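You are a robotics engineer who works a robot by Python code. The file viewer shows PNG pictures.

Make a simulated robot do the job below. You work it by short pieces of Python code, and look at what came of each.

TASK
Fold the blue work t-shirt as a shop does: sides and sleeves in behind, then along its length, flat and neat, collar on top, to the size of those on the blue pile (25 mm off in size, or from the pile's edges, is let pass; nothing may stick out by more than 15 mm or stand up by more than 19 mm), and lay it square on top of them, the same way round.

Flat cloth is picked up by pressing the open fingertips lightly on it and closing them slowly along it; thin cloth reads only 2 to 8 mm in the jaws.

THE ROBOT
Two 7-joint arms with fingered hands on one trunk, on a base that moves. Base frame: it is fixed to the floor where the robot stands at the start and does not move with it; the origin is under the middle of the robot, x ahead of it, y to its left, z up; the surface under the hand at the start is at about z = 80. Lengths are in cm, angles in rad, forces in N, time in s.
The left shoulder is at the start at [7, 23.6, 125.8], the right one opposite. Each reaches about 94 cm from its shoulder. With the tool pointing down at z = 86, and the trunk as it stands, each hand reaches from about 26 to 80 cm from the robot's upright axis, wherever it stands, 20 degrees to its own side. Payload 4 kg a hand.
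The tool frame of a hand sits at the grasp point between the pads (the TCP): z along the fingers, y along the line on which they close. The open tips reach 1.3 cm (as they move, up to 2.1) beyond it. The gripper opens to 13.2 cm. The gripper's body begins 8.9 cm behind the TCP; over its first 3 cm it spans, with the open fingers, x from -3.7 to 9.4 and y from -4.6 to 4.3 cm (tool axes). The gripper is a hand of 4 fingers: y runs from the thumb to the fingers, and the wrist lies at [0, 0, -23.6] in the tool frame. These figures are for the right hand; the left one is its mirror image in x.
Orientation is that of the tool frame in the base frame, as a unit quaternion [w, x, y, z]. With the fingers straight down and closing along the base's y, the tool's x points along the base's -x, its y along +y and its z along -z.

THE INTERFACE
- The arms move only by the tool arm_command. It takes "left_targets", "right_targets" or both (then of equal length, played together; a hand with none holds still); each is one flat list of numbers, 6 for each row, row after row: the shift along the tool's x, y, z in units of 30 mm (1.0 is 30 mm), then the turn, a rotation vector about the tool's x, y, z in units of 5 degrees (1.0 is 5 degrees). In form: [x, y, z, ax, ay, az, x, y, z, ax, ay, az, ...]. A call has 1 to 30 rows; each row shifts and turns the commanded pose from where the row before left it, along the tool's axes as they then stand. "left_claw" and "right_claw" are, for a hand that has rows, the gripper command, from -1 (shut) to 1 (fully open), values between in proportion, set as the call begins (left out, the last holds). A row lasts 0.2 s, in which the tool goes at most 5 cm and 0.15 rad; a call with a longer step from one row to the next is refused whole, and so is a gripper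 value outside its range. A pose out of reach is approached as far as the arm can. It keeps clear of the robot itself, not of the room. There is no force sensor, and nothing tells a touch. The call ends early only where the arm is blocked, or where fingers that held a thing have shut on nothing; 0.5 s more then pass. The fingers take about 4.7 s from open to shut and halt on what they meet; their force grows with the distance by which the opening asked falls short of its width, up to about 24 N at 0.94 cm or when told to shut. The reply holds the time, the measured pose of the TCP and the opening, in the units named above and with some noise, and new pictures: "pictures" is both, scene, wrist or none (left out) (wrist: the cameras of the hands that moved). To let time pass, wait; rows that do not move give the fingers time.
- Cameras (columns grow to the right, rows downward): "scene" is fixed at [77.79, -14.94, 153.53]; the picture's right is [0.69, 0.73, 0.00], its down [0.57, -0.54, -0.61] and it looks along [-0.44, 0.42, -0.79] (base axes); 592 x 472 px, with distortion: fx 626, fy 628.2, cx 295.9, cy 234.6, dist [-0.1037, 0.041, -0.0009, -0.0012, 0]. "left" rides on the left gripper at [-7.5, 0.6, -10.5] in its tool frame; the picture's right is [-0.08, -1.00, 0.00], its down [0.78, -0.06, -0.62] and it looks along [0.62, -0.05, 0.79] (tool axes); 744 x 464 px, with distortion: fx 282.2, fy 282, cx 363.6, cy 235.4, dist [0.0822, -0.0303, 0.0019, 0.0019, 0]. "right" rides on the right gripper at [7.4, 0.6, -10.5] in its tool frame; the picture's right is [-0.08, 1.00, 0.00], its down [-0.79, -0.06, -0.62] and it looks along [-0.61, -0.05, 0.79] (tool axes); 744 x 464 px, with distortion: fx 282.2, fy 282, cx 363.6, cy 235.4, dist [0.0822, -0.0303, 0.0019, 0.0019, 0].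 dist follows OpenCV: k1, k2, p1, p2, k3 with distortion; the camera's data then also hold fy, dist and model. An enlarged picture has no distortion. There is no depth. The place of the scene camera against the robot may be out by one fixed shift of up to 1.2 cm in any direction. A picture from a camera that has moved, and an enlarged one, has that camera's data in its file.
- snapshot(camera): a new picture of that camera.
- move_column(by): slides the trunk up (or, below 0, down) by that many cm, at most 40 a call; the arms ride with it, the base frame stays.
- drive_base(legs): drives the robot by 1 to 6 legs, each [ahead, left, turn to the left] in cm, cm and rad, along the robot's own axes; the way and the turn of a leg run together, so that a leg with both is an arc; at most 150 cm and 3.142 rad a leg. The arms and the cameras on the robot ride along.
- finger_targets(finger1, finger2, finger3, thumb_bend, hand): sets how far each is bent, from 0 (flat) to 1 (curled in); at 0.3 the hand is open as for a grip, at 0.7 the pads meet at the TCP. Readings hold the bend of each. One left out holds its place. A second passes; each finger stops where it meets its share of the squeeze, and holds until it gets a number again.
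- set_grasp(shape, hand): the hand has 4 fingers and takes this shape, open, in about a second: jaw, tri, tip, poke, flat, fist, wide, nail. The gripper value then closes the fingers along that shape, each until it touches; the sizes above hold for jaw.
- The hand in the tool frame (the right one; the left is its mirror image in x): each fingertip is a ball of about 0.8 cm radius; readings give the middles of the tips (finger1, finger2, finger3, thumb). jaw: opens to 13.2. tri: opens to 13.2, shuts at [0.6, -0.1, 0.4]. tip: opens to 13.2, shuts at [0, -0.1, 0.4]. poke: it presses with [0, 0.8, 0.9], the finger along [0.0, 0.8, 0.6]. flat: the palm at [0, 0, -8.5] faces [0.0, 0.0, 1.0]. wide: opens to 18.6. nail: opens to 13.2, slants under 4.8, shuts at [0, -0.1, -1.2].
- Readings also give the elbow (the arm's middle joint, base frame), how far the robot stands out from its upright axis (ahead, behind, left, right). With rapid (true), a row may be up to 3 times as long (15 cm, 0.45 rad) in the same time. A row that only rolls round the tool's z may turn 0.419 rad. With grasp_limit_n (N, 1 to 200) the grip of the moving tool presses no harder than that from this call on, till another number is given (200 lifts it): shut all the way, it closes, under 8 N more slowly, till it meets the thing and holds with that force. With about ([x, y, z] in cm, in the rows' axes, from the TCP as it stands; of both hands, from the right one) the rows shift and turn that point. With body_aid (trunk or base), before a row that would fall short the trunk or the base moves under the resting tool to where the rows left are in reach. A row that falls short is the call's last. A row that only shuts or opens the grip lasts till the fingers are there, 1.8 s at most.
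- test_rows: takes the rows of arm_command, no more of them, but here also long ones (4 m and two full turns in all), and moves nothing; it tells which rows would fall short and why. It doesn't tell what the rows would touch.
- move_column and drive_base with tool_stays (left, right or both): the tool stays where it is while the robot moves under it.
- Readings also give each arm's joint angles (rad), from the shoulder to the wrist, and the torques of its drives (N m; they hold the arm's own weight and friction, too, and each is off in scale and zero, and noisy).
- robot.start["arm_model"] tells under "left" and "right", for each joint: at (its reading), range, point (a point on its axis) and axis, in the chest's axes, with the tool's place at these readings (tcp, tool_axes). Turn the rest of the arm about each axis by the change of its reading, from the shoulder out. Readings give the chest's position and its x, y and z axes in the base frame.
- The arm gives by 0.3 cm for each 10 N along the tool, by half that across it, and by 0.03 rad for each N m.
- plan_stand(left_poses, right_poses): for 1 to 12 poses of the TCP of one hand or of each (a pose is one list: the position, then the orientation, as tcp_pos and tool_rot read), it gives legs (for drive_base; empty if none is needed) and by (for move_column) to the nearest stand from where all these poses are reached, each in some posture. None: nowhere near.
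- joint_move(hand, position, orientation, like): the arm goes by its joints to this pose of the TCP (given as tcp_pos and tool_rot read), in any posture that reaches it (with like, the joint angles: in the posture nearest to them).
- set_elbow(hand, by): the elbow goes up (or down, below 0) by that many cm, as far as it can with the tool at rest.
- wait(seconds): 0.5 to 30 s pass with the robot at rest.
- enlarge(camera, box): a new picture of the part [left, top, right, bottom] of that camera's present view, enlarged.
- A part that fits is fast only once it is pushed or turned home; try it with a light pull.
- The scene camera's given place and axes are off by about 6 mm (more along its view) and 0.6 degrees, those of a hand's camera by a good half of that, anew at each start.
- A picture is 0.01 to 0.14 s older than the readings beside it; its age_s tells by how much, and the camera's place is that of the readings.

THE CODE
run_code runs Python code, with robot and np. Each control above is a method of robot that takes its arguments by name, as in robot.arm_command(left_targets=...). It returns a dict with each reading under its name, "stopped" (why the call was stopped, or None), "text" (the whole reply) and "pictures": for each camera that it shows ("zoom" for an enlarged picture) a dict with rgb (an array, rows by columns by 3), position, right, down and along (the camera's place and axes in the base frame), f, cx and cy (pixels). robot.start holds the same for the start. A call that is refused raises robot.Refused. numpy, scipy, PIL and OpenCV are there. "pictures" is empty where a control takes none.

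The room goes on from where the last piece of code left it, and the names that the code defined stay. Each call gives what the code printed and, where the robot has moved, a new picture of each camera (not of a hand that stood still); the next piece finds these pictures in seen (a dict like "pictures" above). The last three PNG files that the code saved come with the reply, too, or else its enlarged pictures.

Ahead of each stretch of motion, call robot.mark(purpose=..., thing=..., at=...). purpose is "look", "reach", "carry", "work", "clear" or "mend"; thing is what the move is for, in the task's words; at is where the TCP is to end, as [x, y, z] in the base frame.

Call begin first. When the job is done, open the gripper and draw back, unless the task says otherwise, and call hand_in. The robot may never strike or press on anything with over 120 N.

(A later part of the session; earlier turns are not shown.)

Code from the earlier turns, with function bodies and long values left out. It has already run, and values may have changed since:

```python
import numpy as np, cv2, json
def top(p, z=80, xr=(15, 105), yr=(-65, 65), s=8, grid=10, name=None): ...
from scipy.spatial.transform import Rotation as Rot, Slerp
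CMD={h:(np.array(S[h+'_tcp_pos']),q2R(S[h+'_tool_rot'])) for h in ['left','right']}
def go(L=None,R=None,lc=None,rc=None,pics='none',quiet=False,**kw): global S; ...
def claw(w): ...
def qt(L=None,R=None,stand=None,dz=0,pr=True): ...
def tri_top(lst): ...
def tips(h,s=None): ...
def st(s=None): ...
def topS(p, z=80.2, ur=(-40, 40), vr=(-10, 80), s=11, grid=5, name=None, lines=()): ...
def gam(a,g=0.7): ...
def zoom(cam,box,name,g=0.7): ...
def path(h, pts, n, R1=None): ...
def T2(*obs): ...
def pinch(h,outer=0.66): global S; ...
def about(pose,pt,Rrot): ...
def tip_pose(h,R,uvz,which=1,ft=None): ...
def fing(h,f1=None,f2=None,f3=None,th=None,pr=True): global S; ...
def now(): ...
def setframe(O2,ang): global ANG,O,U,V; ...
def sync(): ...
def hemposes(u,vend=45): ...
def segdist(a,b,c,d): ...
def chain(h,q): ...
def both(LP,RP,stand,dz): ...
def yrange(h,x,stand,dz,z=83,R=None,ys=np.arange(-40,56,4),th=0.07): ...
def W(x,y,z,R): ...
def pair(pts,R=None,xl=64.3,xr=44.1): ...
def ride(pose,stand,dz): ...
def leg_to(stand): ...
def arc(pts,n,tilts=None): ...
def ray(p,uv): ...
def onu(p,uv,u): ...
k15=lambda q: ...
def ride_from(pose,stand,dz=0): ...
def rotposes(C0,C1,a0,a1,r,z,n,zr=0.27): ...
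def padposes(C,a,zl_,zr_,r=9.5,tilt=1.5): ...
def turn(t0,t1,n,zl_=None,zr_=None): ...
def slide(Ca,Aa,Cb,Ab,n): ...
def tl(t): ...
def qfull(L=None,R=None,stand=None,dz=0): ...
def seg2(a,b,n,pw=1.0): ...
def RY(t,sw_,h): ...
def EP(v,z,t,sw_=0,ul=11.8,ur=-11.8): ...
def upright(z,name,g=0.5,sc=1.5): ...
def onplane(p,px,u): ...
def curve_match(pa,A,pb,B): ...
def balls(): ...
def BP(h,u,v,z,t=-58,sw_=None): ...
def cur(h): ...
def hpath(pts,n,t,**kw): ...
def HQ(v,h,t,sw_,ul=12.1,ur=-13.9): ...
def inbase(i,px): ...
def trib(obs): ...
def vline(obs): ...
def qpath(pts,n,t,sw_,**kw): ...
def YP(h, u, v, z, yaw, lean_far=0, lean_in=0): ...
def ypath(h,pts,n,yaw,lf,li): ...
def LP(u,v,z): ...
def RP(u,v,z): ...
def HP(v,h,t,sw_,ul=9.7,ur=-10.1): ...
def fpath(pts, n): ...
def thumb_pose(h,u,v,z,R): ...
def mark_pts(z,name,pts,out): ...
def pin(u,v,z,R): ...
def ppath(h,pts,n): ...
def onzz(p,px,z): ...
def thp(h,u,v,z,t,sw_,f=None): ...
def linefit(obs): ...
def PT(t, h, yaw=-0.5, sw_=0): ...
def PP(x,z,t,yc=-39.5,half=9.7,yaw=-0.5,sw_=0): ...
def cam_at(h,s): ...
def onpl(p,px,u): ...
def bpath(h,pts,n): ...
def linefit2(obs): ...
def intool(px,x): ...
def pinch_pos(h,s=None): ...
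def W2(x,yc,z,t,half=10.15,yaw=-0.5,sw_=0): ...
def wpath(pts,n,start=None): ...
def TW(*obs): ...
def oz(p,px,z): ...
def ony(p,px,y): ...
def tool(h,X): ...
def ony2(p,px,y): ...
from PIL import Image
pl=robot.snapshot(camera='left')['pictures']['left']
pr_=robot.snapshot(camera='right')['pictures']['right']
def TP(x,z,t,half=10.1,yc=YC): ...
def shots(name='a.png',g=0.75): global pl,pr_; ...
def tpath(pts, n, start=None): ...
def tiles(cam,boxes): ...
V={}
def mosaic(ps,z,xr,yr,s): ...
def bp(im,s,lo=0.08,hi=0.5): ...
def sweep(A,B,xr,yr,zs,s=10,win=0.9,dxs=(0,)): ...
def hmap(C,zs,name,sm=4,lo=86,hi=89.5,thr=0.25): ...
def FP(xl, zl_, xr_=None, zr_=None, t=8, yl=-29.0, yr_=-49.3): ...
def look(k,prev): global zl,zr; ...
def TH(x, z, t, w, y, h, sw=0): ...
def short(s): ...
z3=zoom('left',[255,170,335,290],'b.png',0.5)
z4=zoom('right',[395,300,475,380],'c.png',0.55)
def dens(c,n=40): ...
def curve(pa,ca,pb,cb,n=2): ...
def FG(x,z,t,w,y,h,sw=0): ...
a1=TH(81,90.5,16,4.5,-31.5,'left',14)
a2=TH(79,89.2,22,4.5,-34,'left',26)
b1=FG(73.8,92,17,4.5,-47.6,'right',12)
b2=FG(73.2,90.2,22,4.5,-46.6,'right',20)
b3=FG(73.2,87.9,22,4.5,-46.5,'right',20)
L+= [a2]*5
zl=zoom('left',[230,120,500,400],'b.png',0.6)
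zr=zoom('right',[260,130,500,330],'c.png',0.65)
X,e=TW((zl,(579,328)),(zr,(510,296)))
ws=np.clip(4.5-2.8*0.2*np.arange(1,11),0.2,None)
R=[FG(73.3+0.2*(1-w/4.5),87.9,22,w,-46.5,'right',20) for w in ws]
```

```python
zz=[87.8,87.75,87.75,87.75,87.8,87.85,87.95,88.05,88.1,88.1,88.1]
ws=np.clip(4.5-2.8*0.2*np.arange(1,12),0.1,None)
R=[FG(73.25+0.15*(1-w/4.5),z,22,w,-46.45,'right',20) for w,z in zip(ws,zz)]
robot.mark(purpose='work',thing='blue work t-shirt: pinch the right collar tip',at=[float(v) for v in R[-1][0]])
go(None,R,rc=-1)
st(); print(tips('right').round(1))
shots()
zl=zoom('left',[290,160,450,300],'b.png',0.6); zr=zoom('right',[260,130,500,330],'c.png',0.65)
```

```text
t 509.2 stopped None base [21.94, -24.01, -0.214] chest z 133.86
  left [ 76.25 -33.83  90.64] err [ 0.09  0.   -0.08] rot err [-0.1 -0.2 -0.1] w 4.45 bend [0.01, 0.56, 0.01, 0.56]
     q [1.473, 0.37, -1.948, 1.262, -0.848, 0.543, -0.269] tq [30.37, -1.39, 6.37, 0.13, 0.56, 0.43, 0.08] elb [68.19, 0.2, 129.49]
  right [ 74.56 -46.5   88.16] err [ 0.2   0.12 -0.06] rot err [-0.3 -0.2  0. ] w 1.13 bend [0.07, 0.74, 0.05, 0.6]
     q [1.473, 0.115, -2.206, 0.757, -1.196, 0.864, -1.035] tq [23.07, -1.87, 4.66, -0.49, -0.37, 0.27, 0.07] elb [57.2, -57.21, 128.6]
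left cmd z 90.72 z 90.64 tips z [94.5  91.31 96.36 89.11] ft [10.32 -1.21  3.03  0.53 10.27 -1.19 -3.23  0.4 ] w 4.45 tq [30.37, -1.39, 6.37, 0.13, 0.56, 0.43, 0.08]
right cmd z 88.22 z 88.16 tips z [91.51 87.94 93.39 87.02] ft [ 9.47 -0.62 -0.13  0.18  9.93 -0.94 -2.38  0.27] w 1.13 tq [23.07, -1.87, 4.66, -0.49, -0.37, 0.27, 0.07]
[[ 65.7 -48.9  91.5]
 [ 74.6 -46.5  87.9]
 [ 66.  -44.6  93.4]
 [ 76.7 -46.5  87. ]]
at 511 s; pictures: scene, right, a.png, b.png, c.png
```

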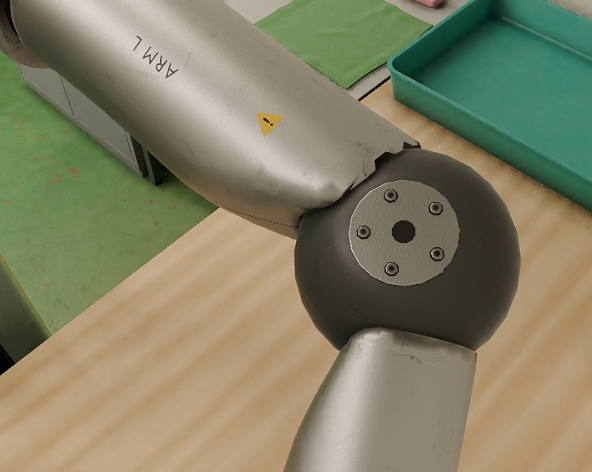

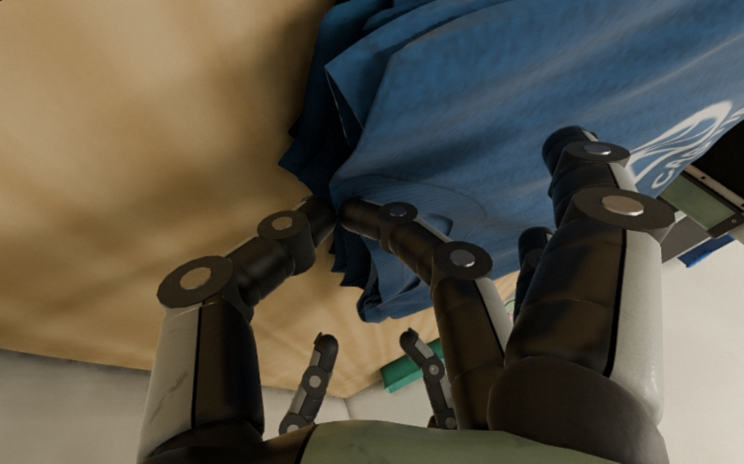

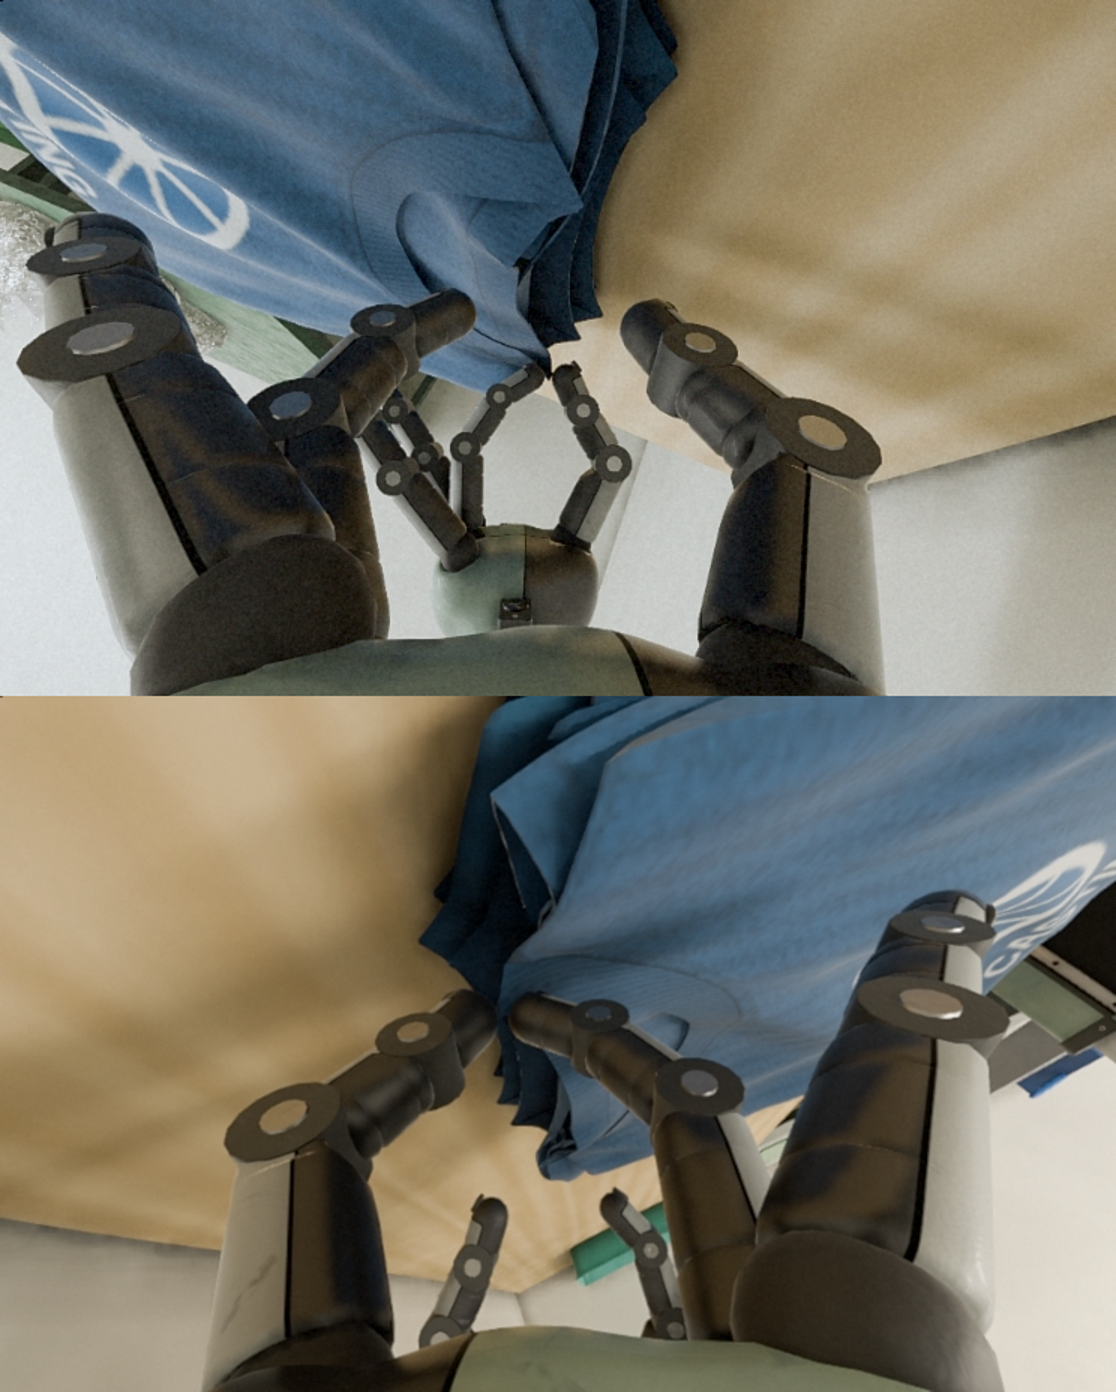

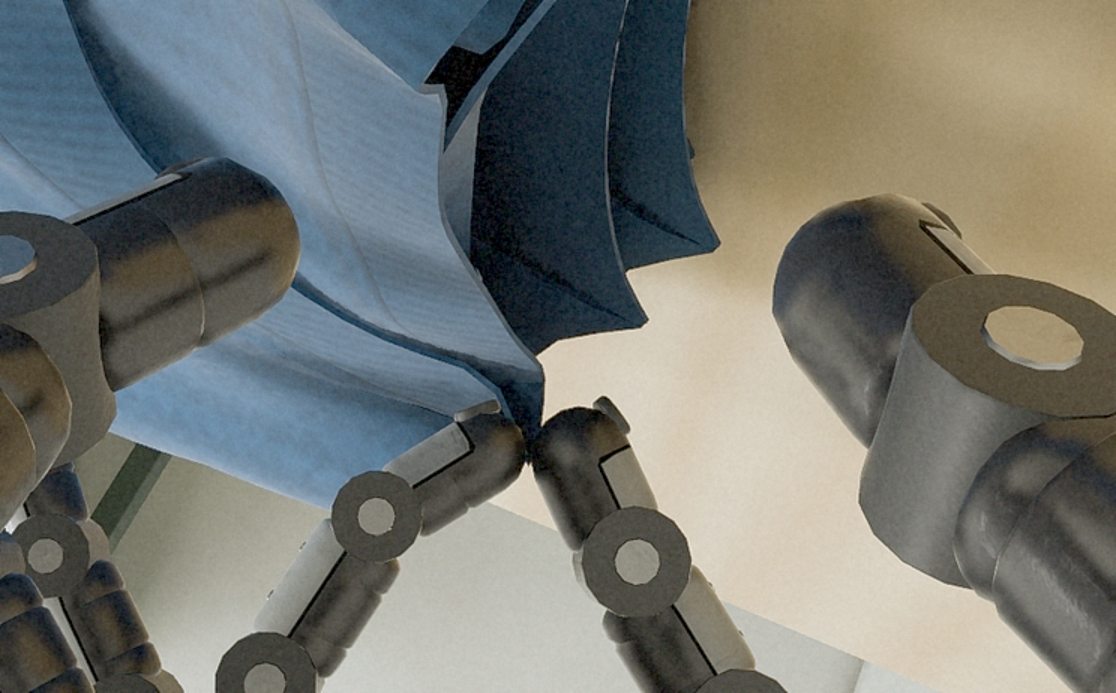

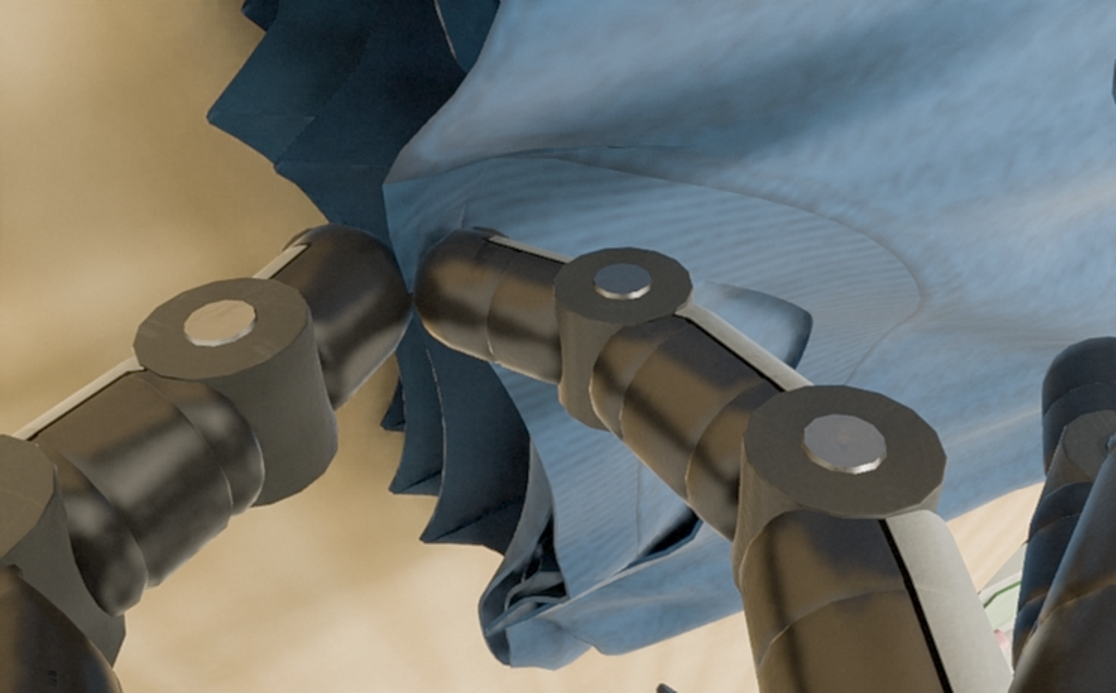

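```python
p0,Rr=CMD['right']
R=[(p0+np.array([0.3,0,3.2])*f,Rr) for f in (0.08,0.2,0.38,0.58,0.77,0.92,1)]
robot.mark(purpose='work',thing='blue work t-shirt: lift the collar off the hem',at=[float(v) for v in R[-1][0]])
go(None,R)
st(); print(tips('right').round(1))
shots()
zl=zoom('left',[270,90,450,300],'b.png',0.6); zr=zoom('right',[260,60,500,330],'c.png',0.65)
```

```text
t 513.1 stopped None base [21.94, -24.01, -0.214] chest z 133.86
  left [ 76.24 -33.84  90.65] err [ 0.08 -0.01 -0.07] rot err [-0.1 -0.2 -0.1] w 4.45 bend [0.01, 0.56, 0.01, 0.56]
     q [1.473, 0.37, -1.948, 1.262, -0.85, 0.543, -0.269] tq [30.92, -0.87, 6.56, 0.41, 0.58, 0.39, 0.04] elb [68.19, 0.2, 129.49]
  right [ 74.74 -46.53  91.34] err [ 0.08  0.09 -0.08] rot err [-0.3 -0.2  0. ] w 0.65 bend [0.27, 0.74, 0.27, 0.62]
     q [1.536, 0.148, -2.173, 0.829, -1.239, 0.855, -1.025] tq [24.11, -1.65, 5.39, -1.26, -0.23, 0.41, 0.05] elb [57.19, -58.31, 130.91]
left cmd z 90.72 z 90.65 tips z [94.51 91.32 96.37 89.12] ft [10.32 -1.21  3.03  0.53 10.27 -1.19 -3.23  0.4 ] w 4.45 tq [30.92, -0.87, 6.56, 0.41, 0.58, 0.39, 0.04]
right cmd z 91.42 z 91.34 tips z [93.12 90.92 94.6  90.37] ft [ 7.68  0.42 -0.39  0.32  7.75  0.37 -2.01  0.27] w 0.65 tq [24.11, -1.65, 5.39, -1.26, -0.23, 0.41, 0.05]
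[[ 67.2 -48.5  93.1]
 [ 75.  -46.4  90.9]
 [ 67.7 -44.3  94.6]
 [ 76.5 -46.4  90.4]]
at 513 s; pictures: scene, right, a.png, b.png, c.png
```

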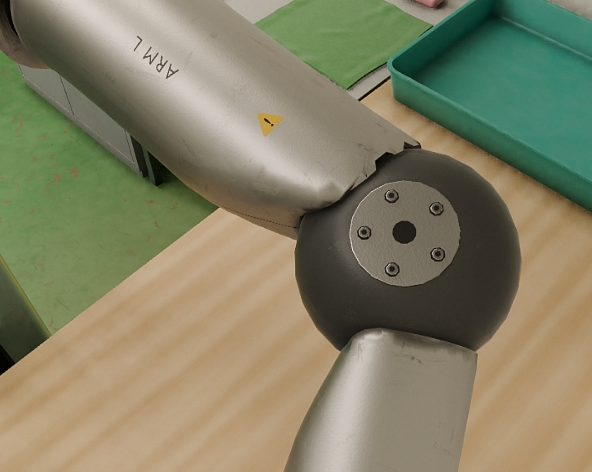

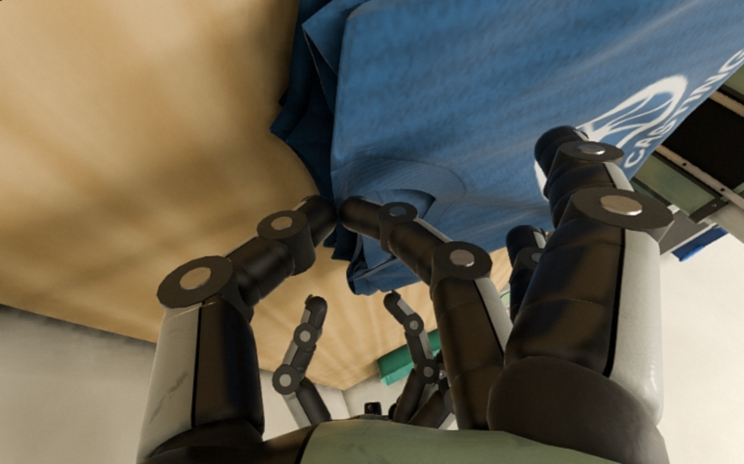

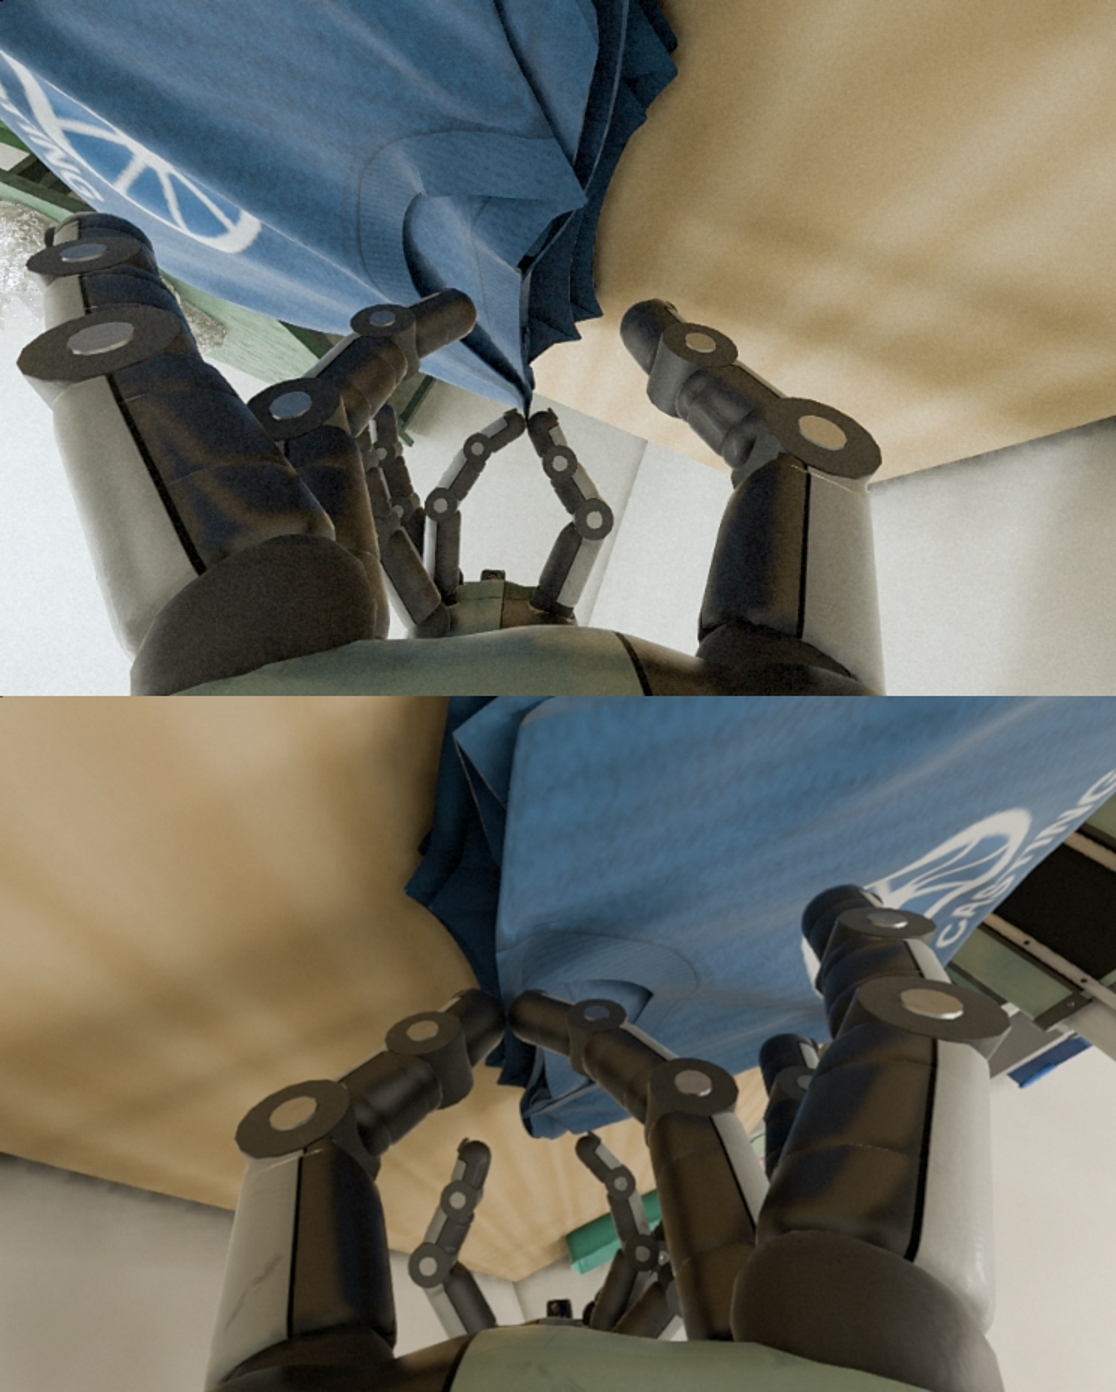

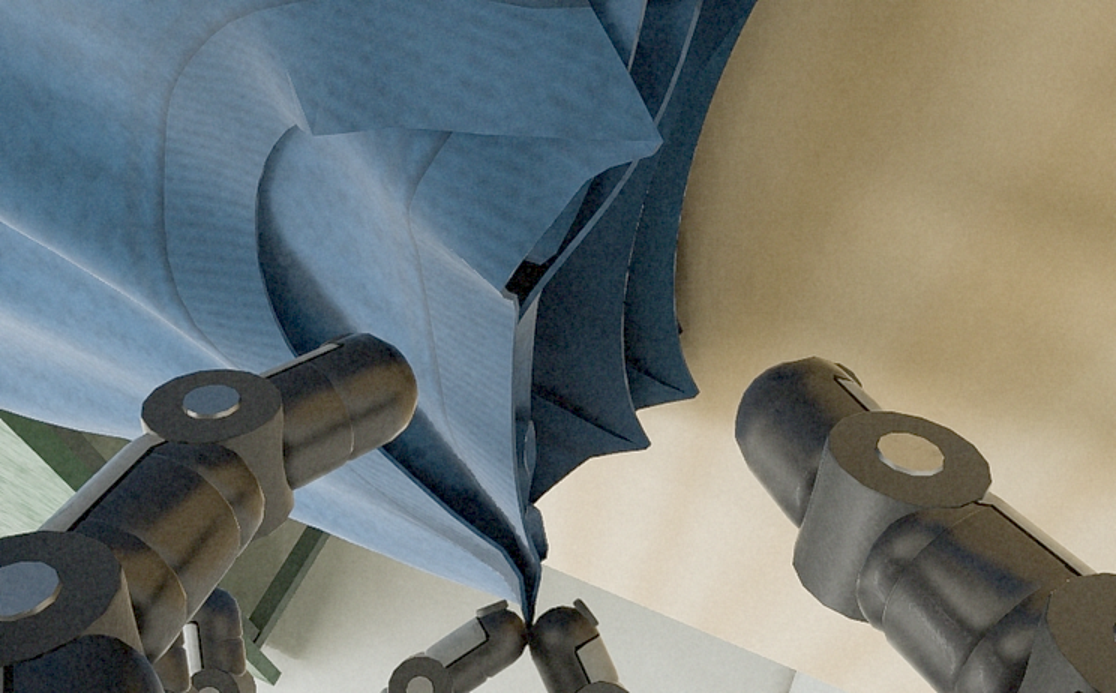

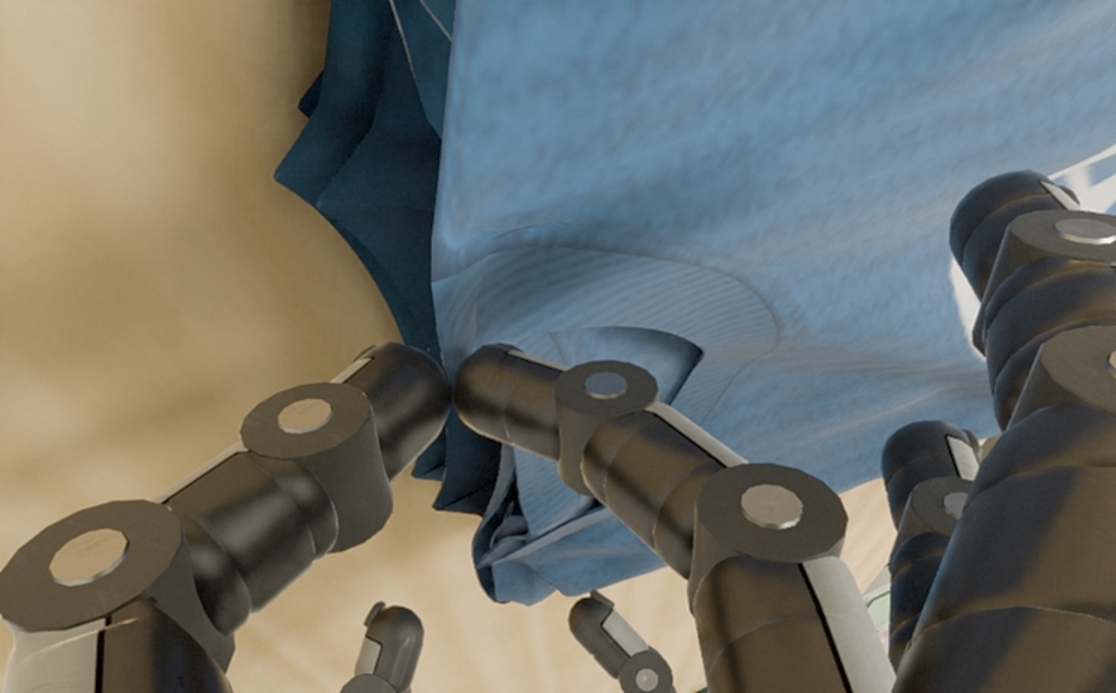

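```python
print('hem corner R',oz(pr_,(453,738-696),86.1),'shoulder R',[oz(pr_,(525,715-696),z) for z in (87,87.5,88)])
print('logo centre',TW((pl,(130,170)),(pr_,(955,868-696))))
print('logo before',TW((V['2']['left'][-1],(513,481)),(V['2']['right'][-1],(543,445))))
z3=zoom('left',[325,120,405,280],'b.png',0.5); z4=zoom('right',[325,230,405,300],'c.png',0.55)
a=top(pl,88,(46,80),(-50,-24),20,2); b=top(pr_,87.3,(46,80),(-56,-30),20,2)
Image.fromarray(gam(np.hstack([a,b]),0.6)).save('a.png')
```

```text
hem corner R [74.51, -52.24, 86.1] shoulder R [[72.91, -52.64, 87.0], [73.09, -52.83, 87.5], [73.27, -53.03, 88.0]]
logo centre (array([ 50.82, -41.16,  87.63]), array([0.22, 0.22]))
logo before (array([ 52.45, -39.42,  87.69]), array([0.13, 0.13]))
at 513 s; pictures: b.png, c.png, a.png
```

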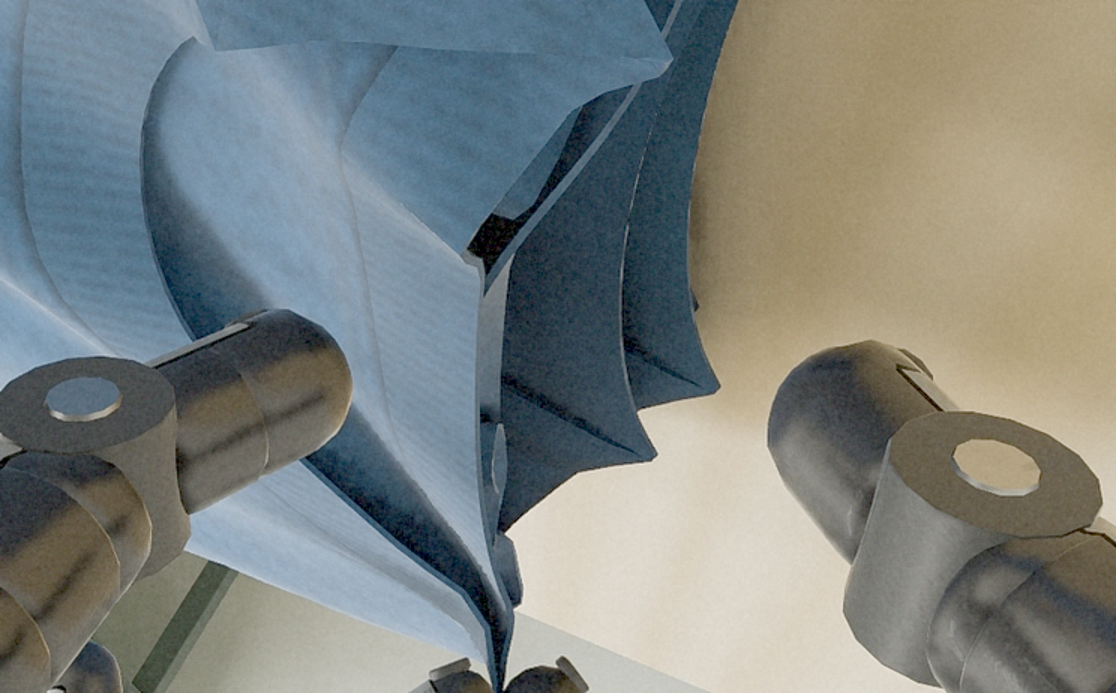

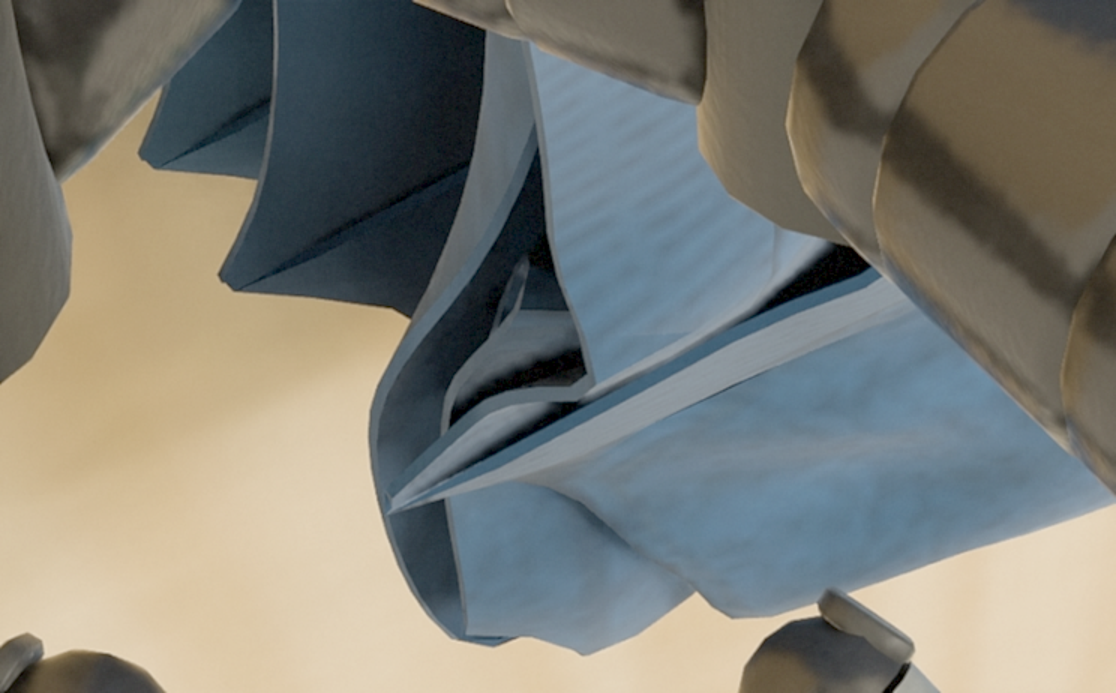

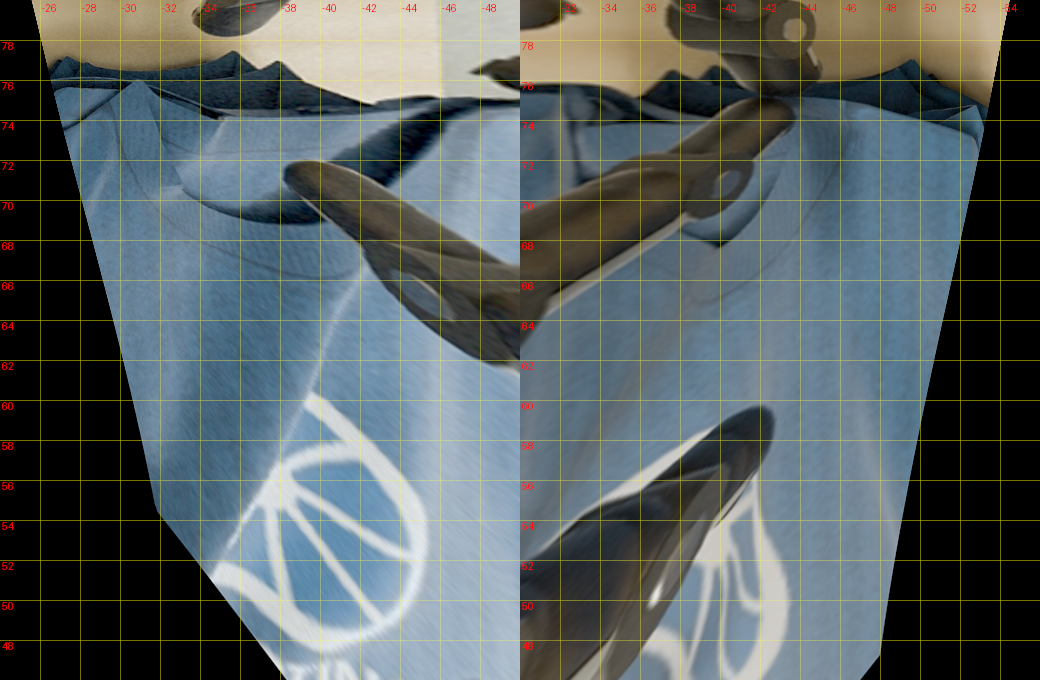

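```python
def TH2(x,z,t,w,y,h,sw=0,yaw=0):
    R=PT(t,h,yaw,sw); return (np.array([x,y,z])-R@np.array([0,-(w/2+0.95),0.38]),R)
p0,Rr=CMD['right']
b=(p0+np.array([1.0,0,0.2]),Rr)
for sw,yaw in [(26,0),(32,0),(32,-10),(38,0)]:
    A=[TH2(76.6,87.7,24,4.5,-38.6,'left',sw,yaw),TH2(73.6,88.2,24,4.5,-38.6,'left',sw,yaw),TH2(73.6,89.6,24,4.5,-32.3,'left',sw,yaw)]
    print(sw,yaw,short(qt(A,[b]*3,pr=False)))
```

```text
26 0 every row is in reach
32 0 every row is in reach
32 -10 every row is in reach
38 0 every row is in reach
at 513 s; pictures: scene
```

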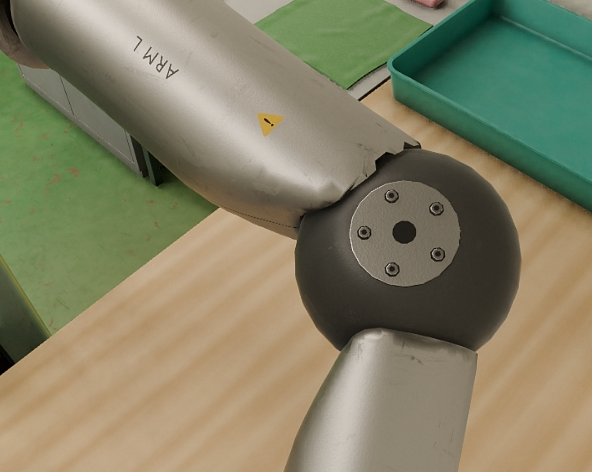

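```python
L,R=tpath([[TH2(77.0,87.8,27,5.5,-38.4,'left',28),b]],9)
print(short(qt(L,R,pr=False)))
robot.mark(purpose='reach',thing='blue work t-shirt: collar',at=[float(v) for v in L[-1][0]])
go(L,R,lc=claw(5.5))
st(); print(tips('left').round(1),tips('right').round(1))
shots()
zl=zoom('left',[290,110,480,300],'b.png',0.55); zr=zoom('right',[300,200,440,310],'c.png',0.55)
```

```text
every row is in reach
t 515.2 stopped None base [21.94, -24.01, -0.214] chest z 133.82
  left [ 73.82 -38.21  89.64] err [-0.04  0.01 -0.14] rot err [-0.1 -0.   0. ] w 5.38 bend [0.01, 0.54, 0.01, 0.54]
     q [1.408, 0.279, -1.911, 1.171, -0.84, 0.597, -0.225] tq [31.12, -1.47, 6.65, 0.17, 0.73, 0.56, -0.01] elb [68.0, -2.89, 127.29]
  right [ 75.8  -46.5   91.43] err [ 0.14  0.12 -0.19] rot err [-0.3 -0.1  0.1] w 0.65 bend [0.27, 0.74, 0.27, 0.62]
     q [1.524, 0.079, -2.236, 0.709, -1.262, 0.937, -1.08] tq [24.17, -1.37, 4.91, -2.02, -0.17, 0.3, 0.07] elb [57.69, -56.08, 130.19]
left cmd z 89.78 z 89.64 tips z [94.26 90.84 96.17 87.71] ft [10.32 -1.21  3.53  0.52 10.27 -1.19 -3.67  0.38] w 5.38 tq [31.12, -1.47, 6.65, 0.17, 0.73, 0.56, -0.01]
right cmd z 91.62 z 91.43 tips z [93.22 91.01 94.7  90.45] ft [ 7.68  0.42 -0.39  0.32  7.75  0.37 -2.01  0.27] w 0.65 tq [24.17, -1.37, 4.91, -2.02, -0.17, 0.3, 0.07]
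[[ 64.6 -35.5  94.3]
 [ 70.5 -38.5  90.8]
 [ 65.6 -39.6  96.2]
 [ 77.  -38.5  87.7]] [[ 68.2 -48.5  93.2]
 [ 76.1 -46.4  91. ]
 [ 68.8 -44.3  94.7]
 [ 77.6 -46.4  90.5]]
at 515 s; pictures: scene, right, left, a.png, b.png, c.png
```

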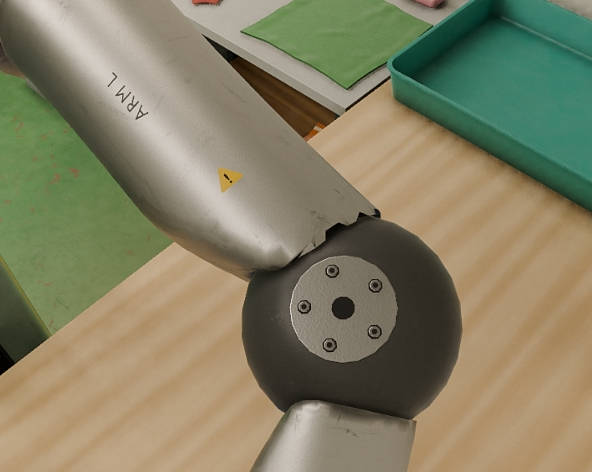

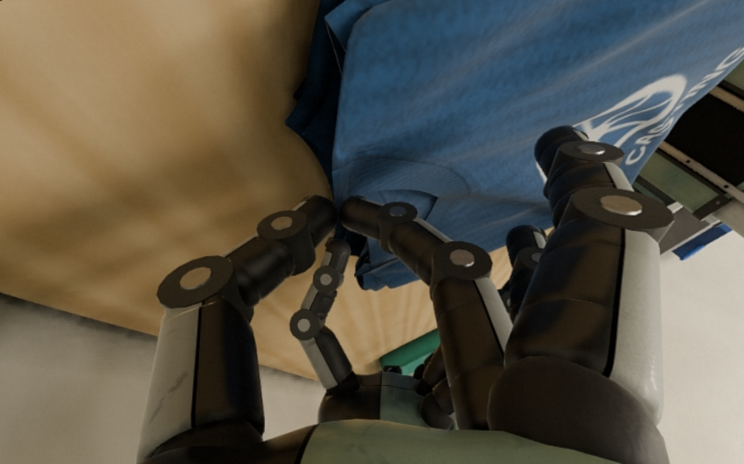

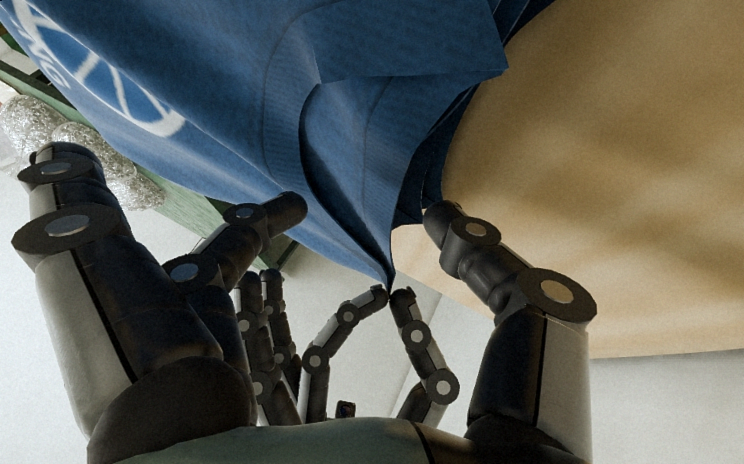

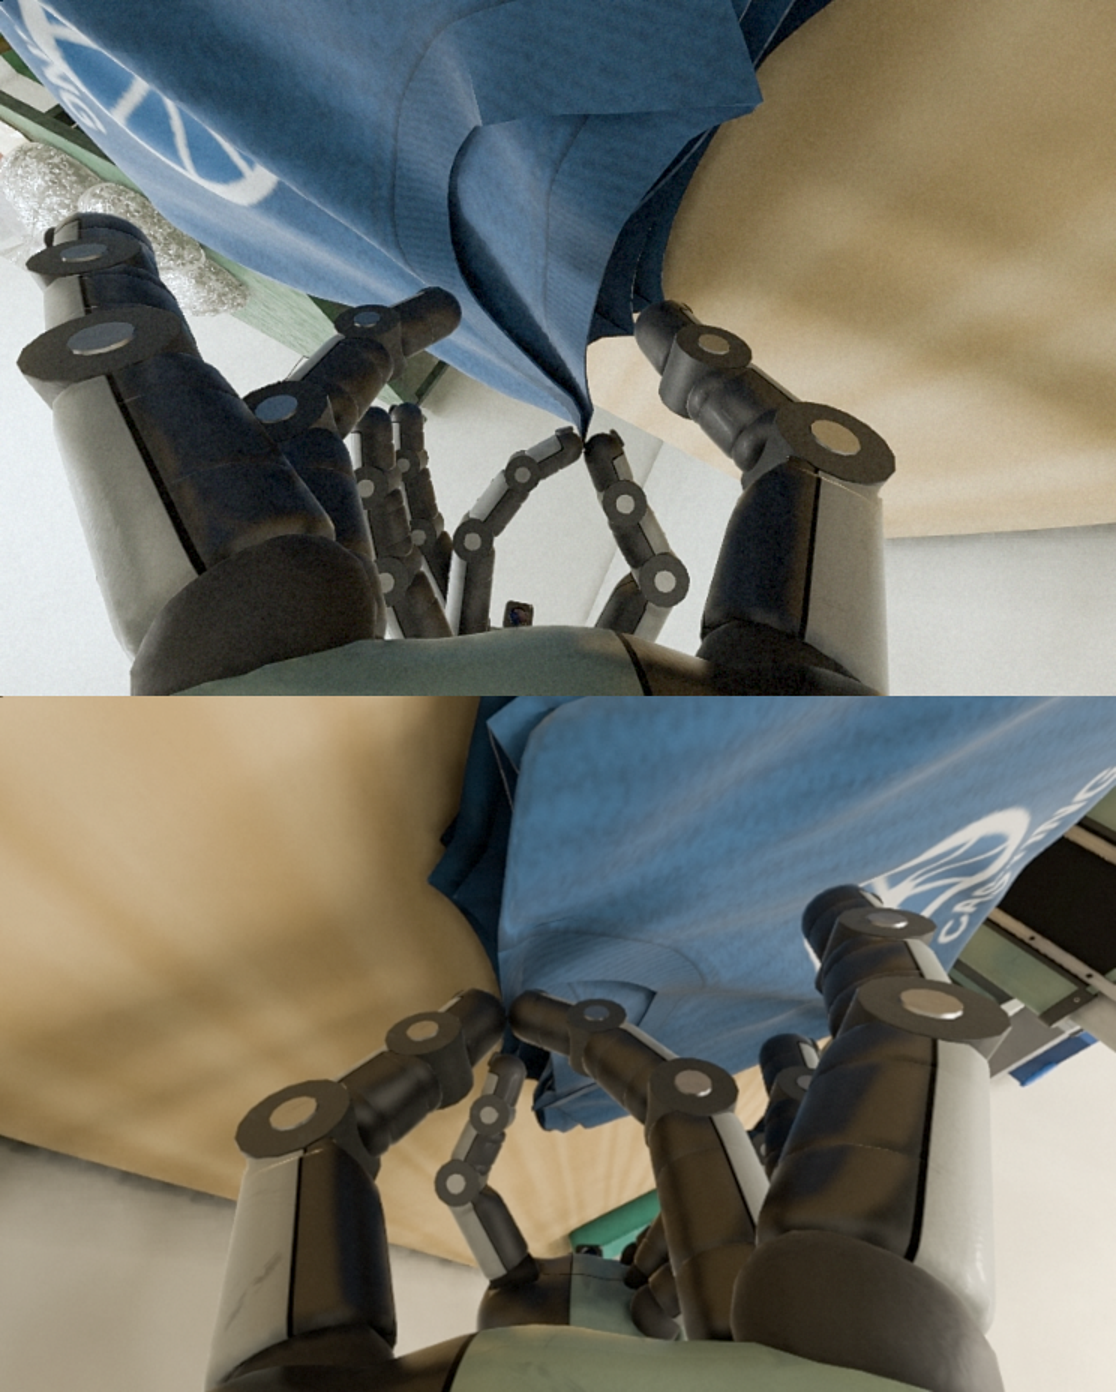

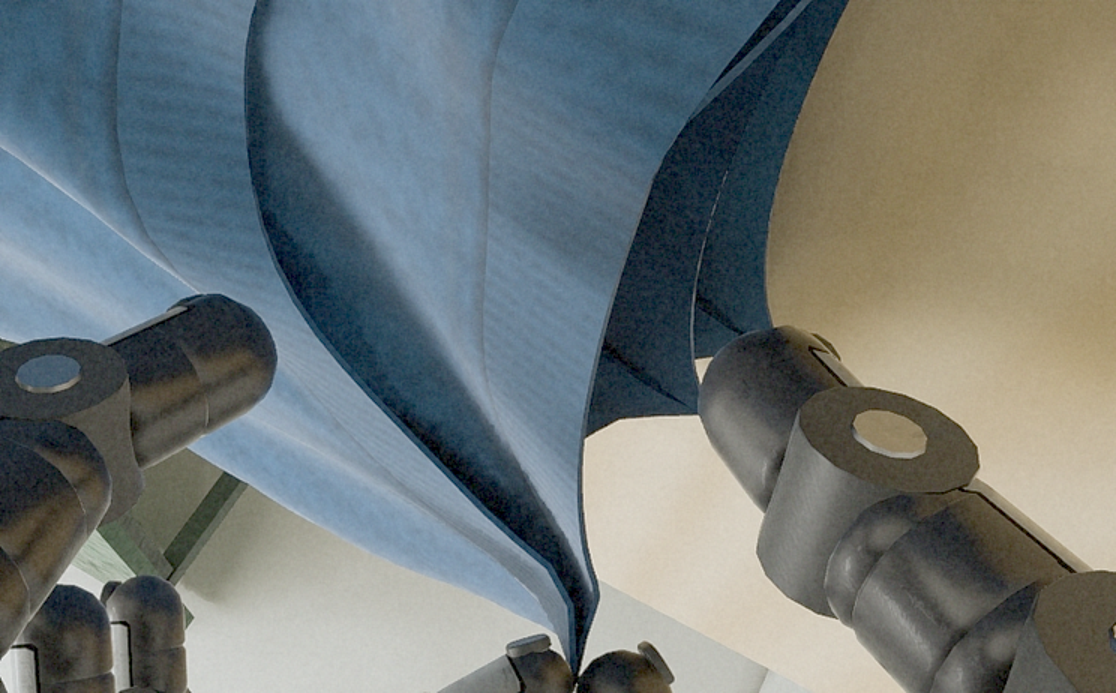

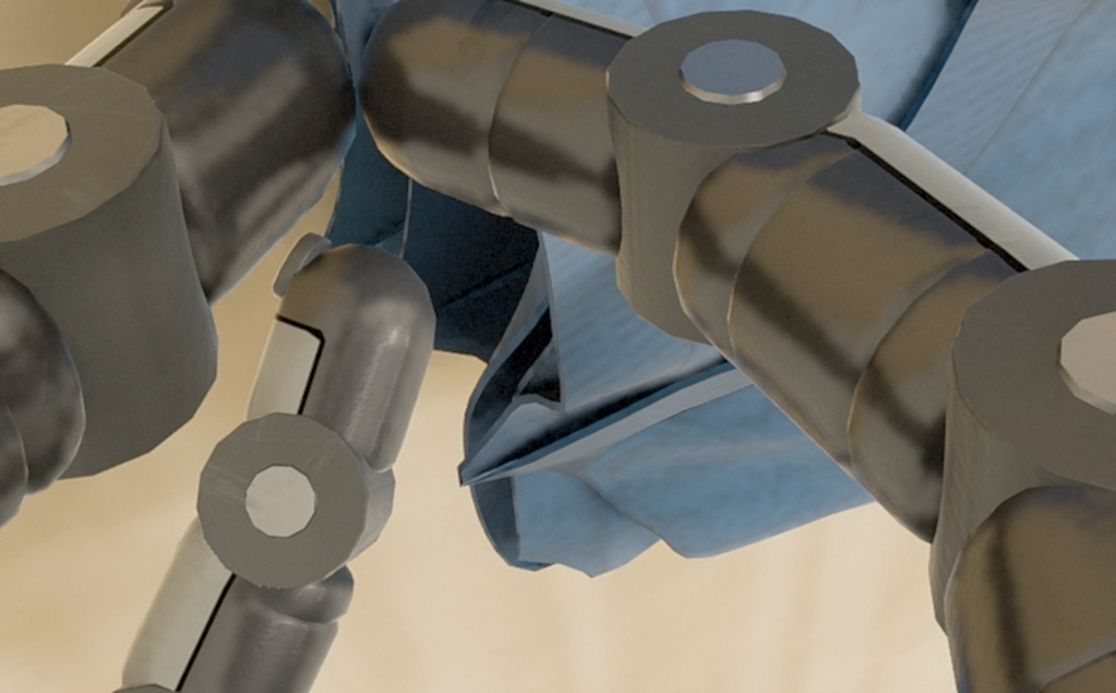

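```python
print('hem corner R',oz(pr_,(487,725-696),86.1),'shoulder R',[oz(pr_,(538,714-696),z) for z in (87,87.5,88)])
print('L tip',TW((pl,(762,102)),(zr,(462,480))),'kink',TW((zl,(688,122)),(zr,(563,408))),TW((zl,(657,172)),(zr,(563,408))))
print('thumb',TW((zl,(770,395)),(zr,(370,312))),'pinch',TW((zl,(578,680)),(zr,(358,92))))
print(pl['position'],pr_['position'])
for q in [(657,172),(630,250),(603,340),(586,430),(583,520),(597,590)]:
    print(q,[ony(zl,q,y) for y in (-36,-38.4,-41,-44)])
for q in [(563,408),(552,300),(543,232),(530,290),(490,365)]:
    print(q,[ony(zr,q,y) for y in (-35,-37,-38.4,-40)])
```

```text
hem corner R [74.62, -52.23, 86.1] shoulder R [[73.59, -52.52, 87.0], [73.79, -52.71, 87.5], [73.98, -52.91, 88.0]]
L tip (array([ 76. , -31.6,  86.9]), array([0.04, 0.04])) kink (array([ 74.6 , -34.38,  87.73]), array([0.13, 0.13])) (array([ 74.59, -34.88,  87.98]), array([0.05, 0.05]))
thumb (array([ 76.77, -38.35,  87.44]), array([0.1, 0.1])) pinch (array([ 76.64, -45.9 ,  89.99]), array([0.06, 0.06]))
[ 75.91 -26.73  94.96] [ 78.01 -57.03  98.4 ]
(657, 172) [[74.47, -36.0, 87.01], [74.09, -38.4, 84.95], [73.69, -41.0, 82.72], [73.22, -44.0, 80.14]]
(630, 250) [[74.66, -36.0, 88.12], [74.34, -38.4, 86.35], [73.99, -41.0, 84.43], [73.59, -44.0, 82.22]]
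(603, 340) [[74.91, -36.0, 89.28], [74.66, -38.4, 87.81], [74.38, -41.0, 86.22], [74.05, -44.0, 84.38]]
(586, 430) [[75.23, -36.0, 90.3], [75.05, -38.4, 89.09], [74.86, -41.0, 87.78], [74.64, -44.0, 86.27]]
(583, 520) [[75.64, -36.0, 91.16], [75.57, -38.4, 90.18], [75.49, -41.0, 89.12], [75.4, -44.0, 87.89]]
(597, 590) [[76.07, -36.0, 91.72], [76.11, -38.4, 90.88], [76.15, -41.0, 89.97], [76.2, -44.0, 88.92]]
(563, 408) [[74.57, -35.0, 88.05], [74.88, -37.0, 88.99], [75.1, -38.4, 89.65], [75.35, -40.0, 90.4]]
(552, 300) [[74.01, -35.0, 86.43], [74.37, -37.0, 87.52], [74.62, -38.4, 88.28], [74.92, -40.0, 89.15]]
(543, 232) [[73.66, -35.0, 85.34], [74.05, -37.0, 86.52], [74.33, -38.4, 87.35], [74.65, -40.0, 88.3]]
(530, 290) [[74.22, -35.0, 86.15], [74.57, -37.0, 87.26], [74.81, -38.4, 88.04], [75.08, -40.0, 88.93]]
(490, 365) [[75.21, -35.0, 87.0], [75.47, -37.0, 88.04], [75.64, -38.4, 88.76], [75.85, -40.0, 89.59]]
at 515 s; pictures: none, as the robot has not moved
```

```python
def lpath(h,poses,n):
    k=0 if h=='left' else 1; o='right' if h=='left' else 'left'
    from scipy.interpolate import CubicSpline
    p0,R0=CMD[h]
    Q=np.array([p0]+[p[0] for p in poses]); W=np.array([np.zeros(3)]+[Rot.from_matrix(p[1]@R0.T).as_rotvec() for p in poses])
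    d=np.r_[0,np.cumsum(np.linalg.norm(np.diff(Q,axis=0),axis=1)+8*np.linalg.norm(np.diff(W,axis=0),axis=1)+1e-6)]; d/=d[-1]
    cs=CubicSpline(d,np.c_[Q,W],bc_type='natural'); out=[]
    for i in range(1,n+1):
        t=i/n; t=0.5*t+0.5*(3*t*t-2*t**3); x=cs(t); out.append((x[:3],Rot.from_rotvec(x[3:]).as_matrix()@R0))
    return out
L=lpath('left',[TH2(x,z,27,5.5,y,'left',28) for x,z,y in [(75.9,87.4,-39.0),(74.9,87.55,-39.1),(73.8,88.05,-39.0),(73.5,88.6,-38.7)]],10)
print(short(qt(L,None,pr=False)))
robot.mark(purpose='reach',thing='blue work t-shirt: collar',at=[float(v) for v in L[-1][0]])
go(L,None)
print(tips('left').round(1))
shots()
zl=zoom('left',[290,90,520,300],'b.png',0.55); zr=zoom('right',[300,200,440,310],'c.png',0.55)
```

```text
every row is in reach
t 517.7 stopped None base [21.94, -24.01, -0.214] chest z 133.82
  left [ 70.37 -38.51  90.47] err [ 0.01  0.01 -0.11] rot err [-0.2 -0.1  0.2] w 5.4 bend [0.01, 0.54, 0.01, 0.54]
     q [1.398, 0.34, -1.862, 1.344, -0.838, 0.489, -0.155] tq [29.9, -1.69, 6.77, 1.27, 0.63, 0.58, 0.01] elb [67.9, -0.8, 127.1]
  right [ 75.79 -46.52  91.43] err [ 0.13  0.1  -0.19] rot err [-0.3 -0.1  0.1] w 0.65 bend [0.27, 0.74, 0.27, 0.62]
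     q [1.524, 0.08, -2.236, 0.709, -1.26, 0.937, -1.079] tq [24.54, -1.97, 4.59, -1.95, -0.19, 0.32, 0.06] elb [57.69, -56.08, 130.19]
[[ 61.1 -35.8  95.1]
 [ 67.  -38.8  91.7]
 [ 62.2 -39.9  97. ]
 [ 73.5 -38.8  88.5]]
at 518 s; pictures: scene, left, a.png, b.png, c.png
```

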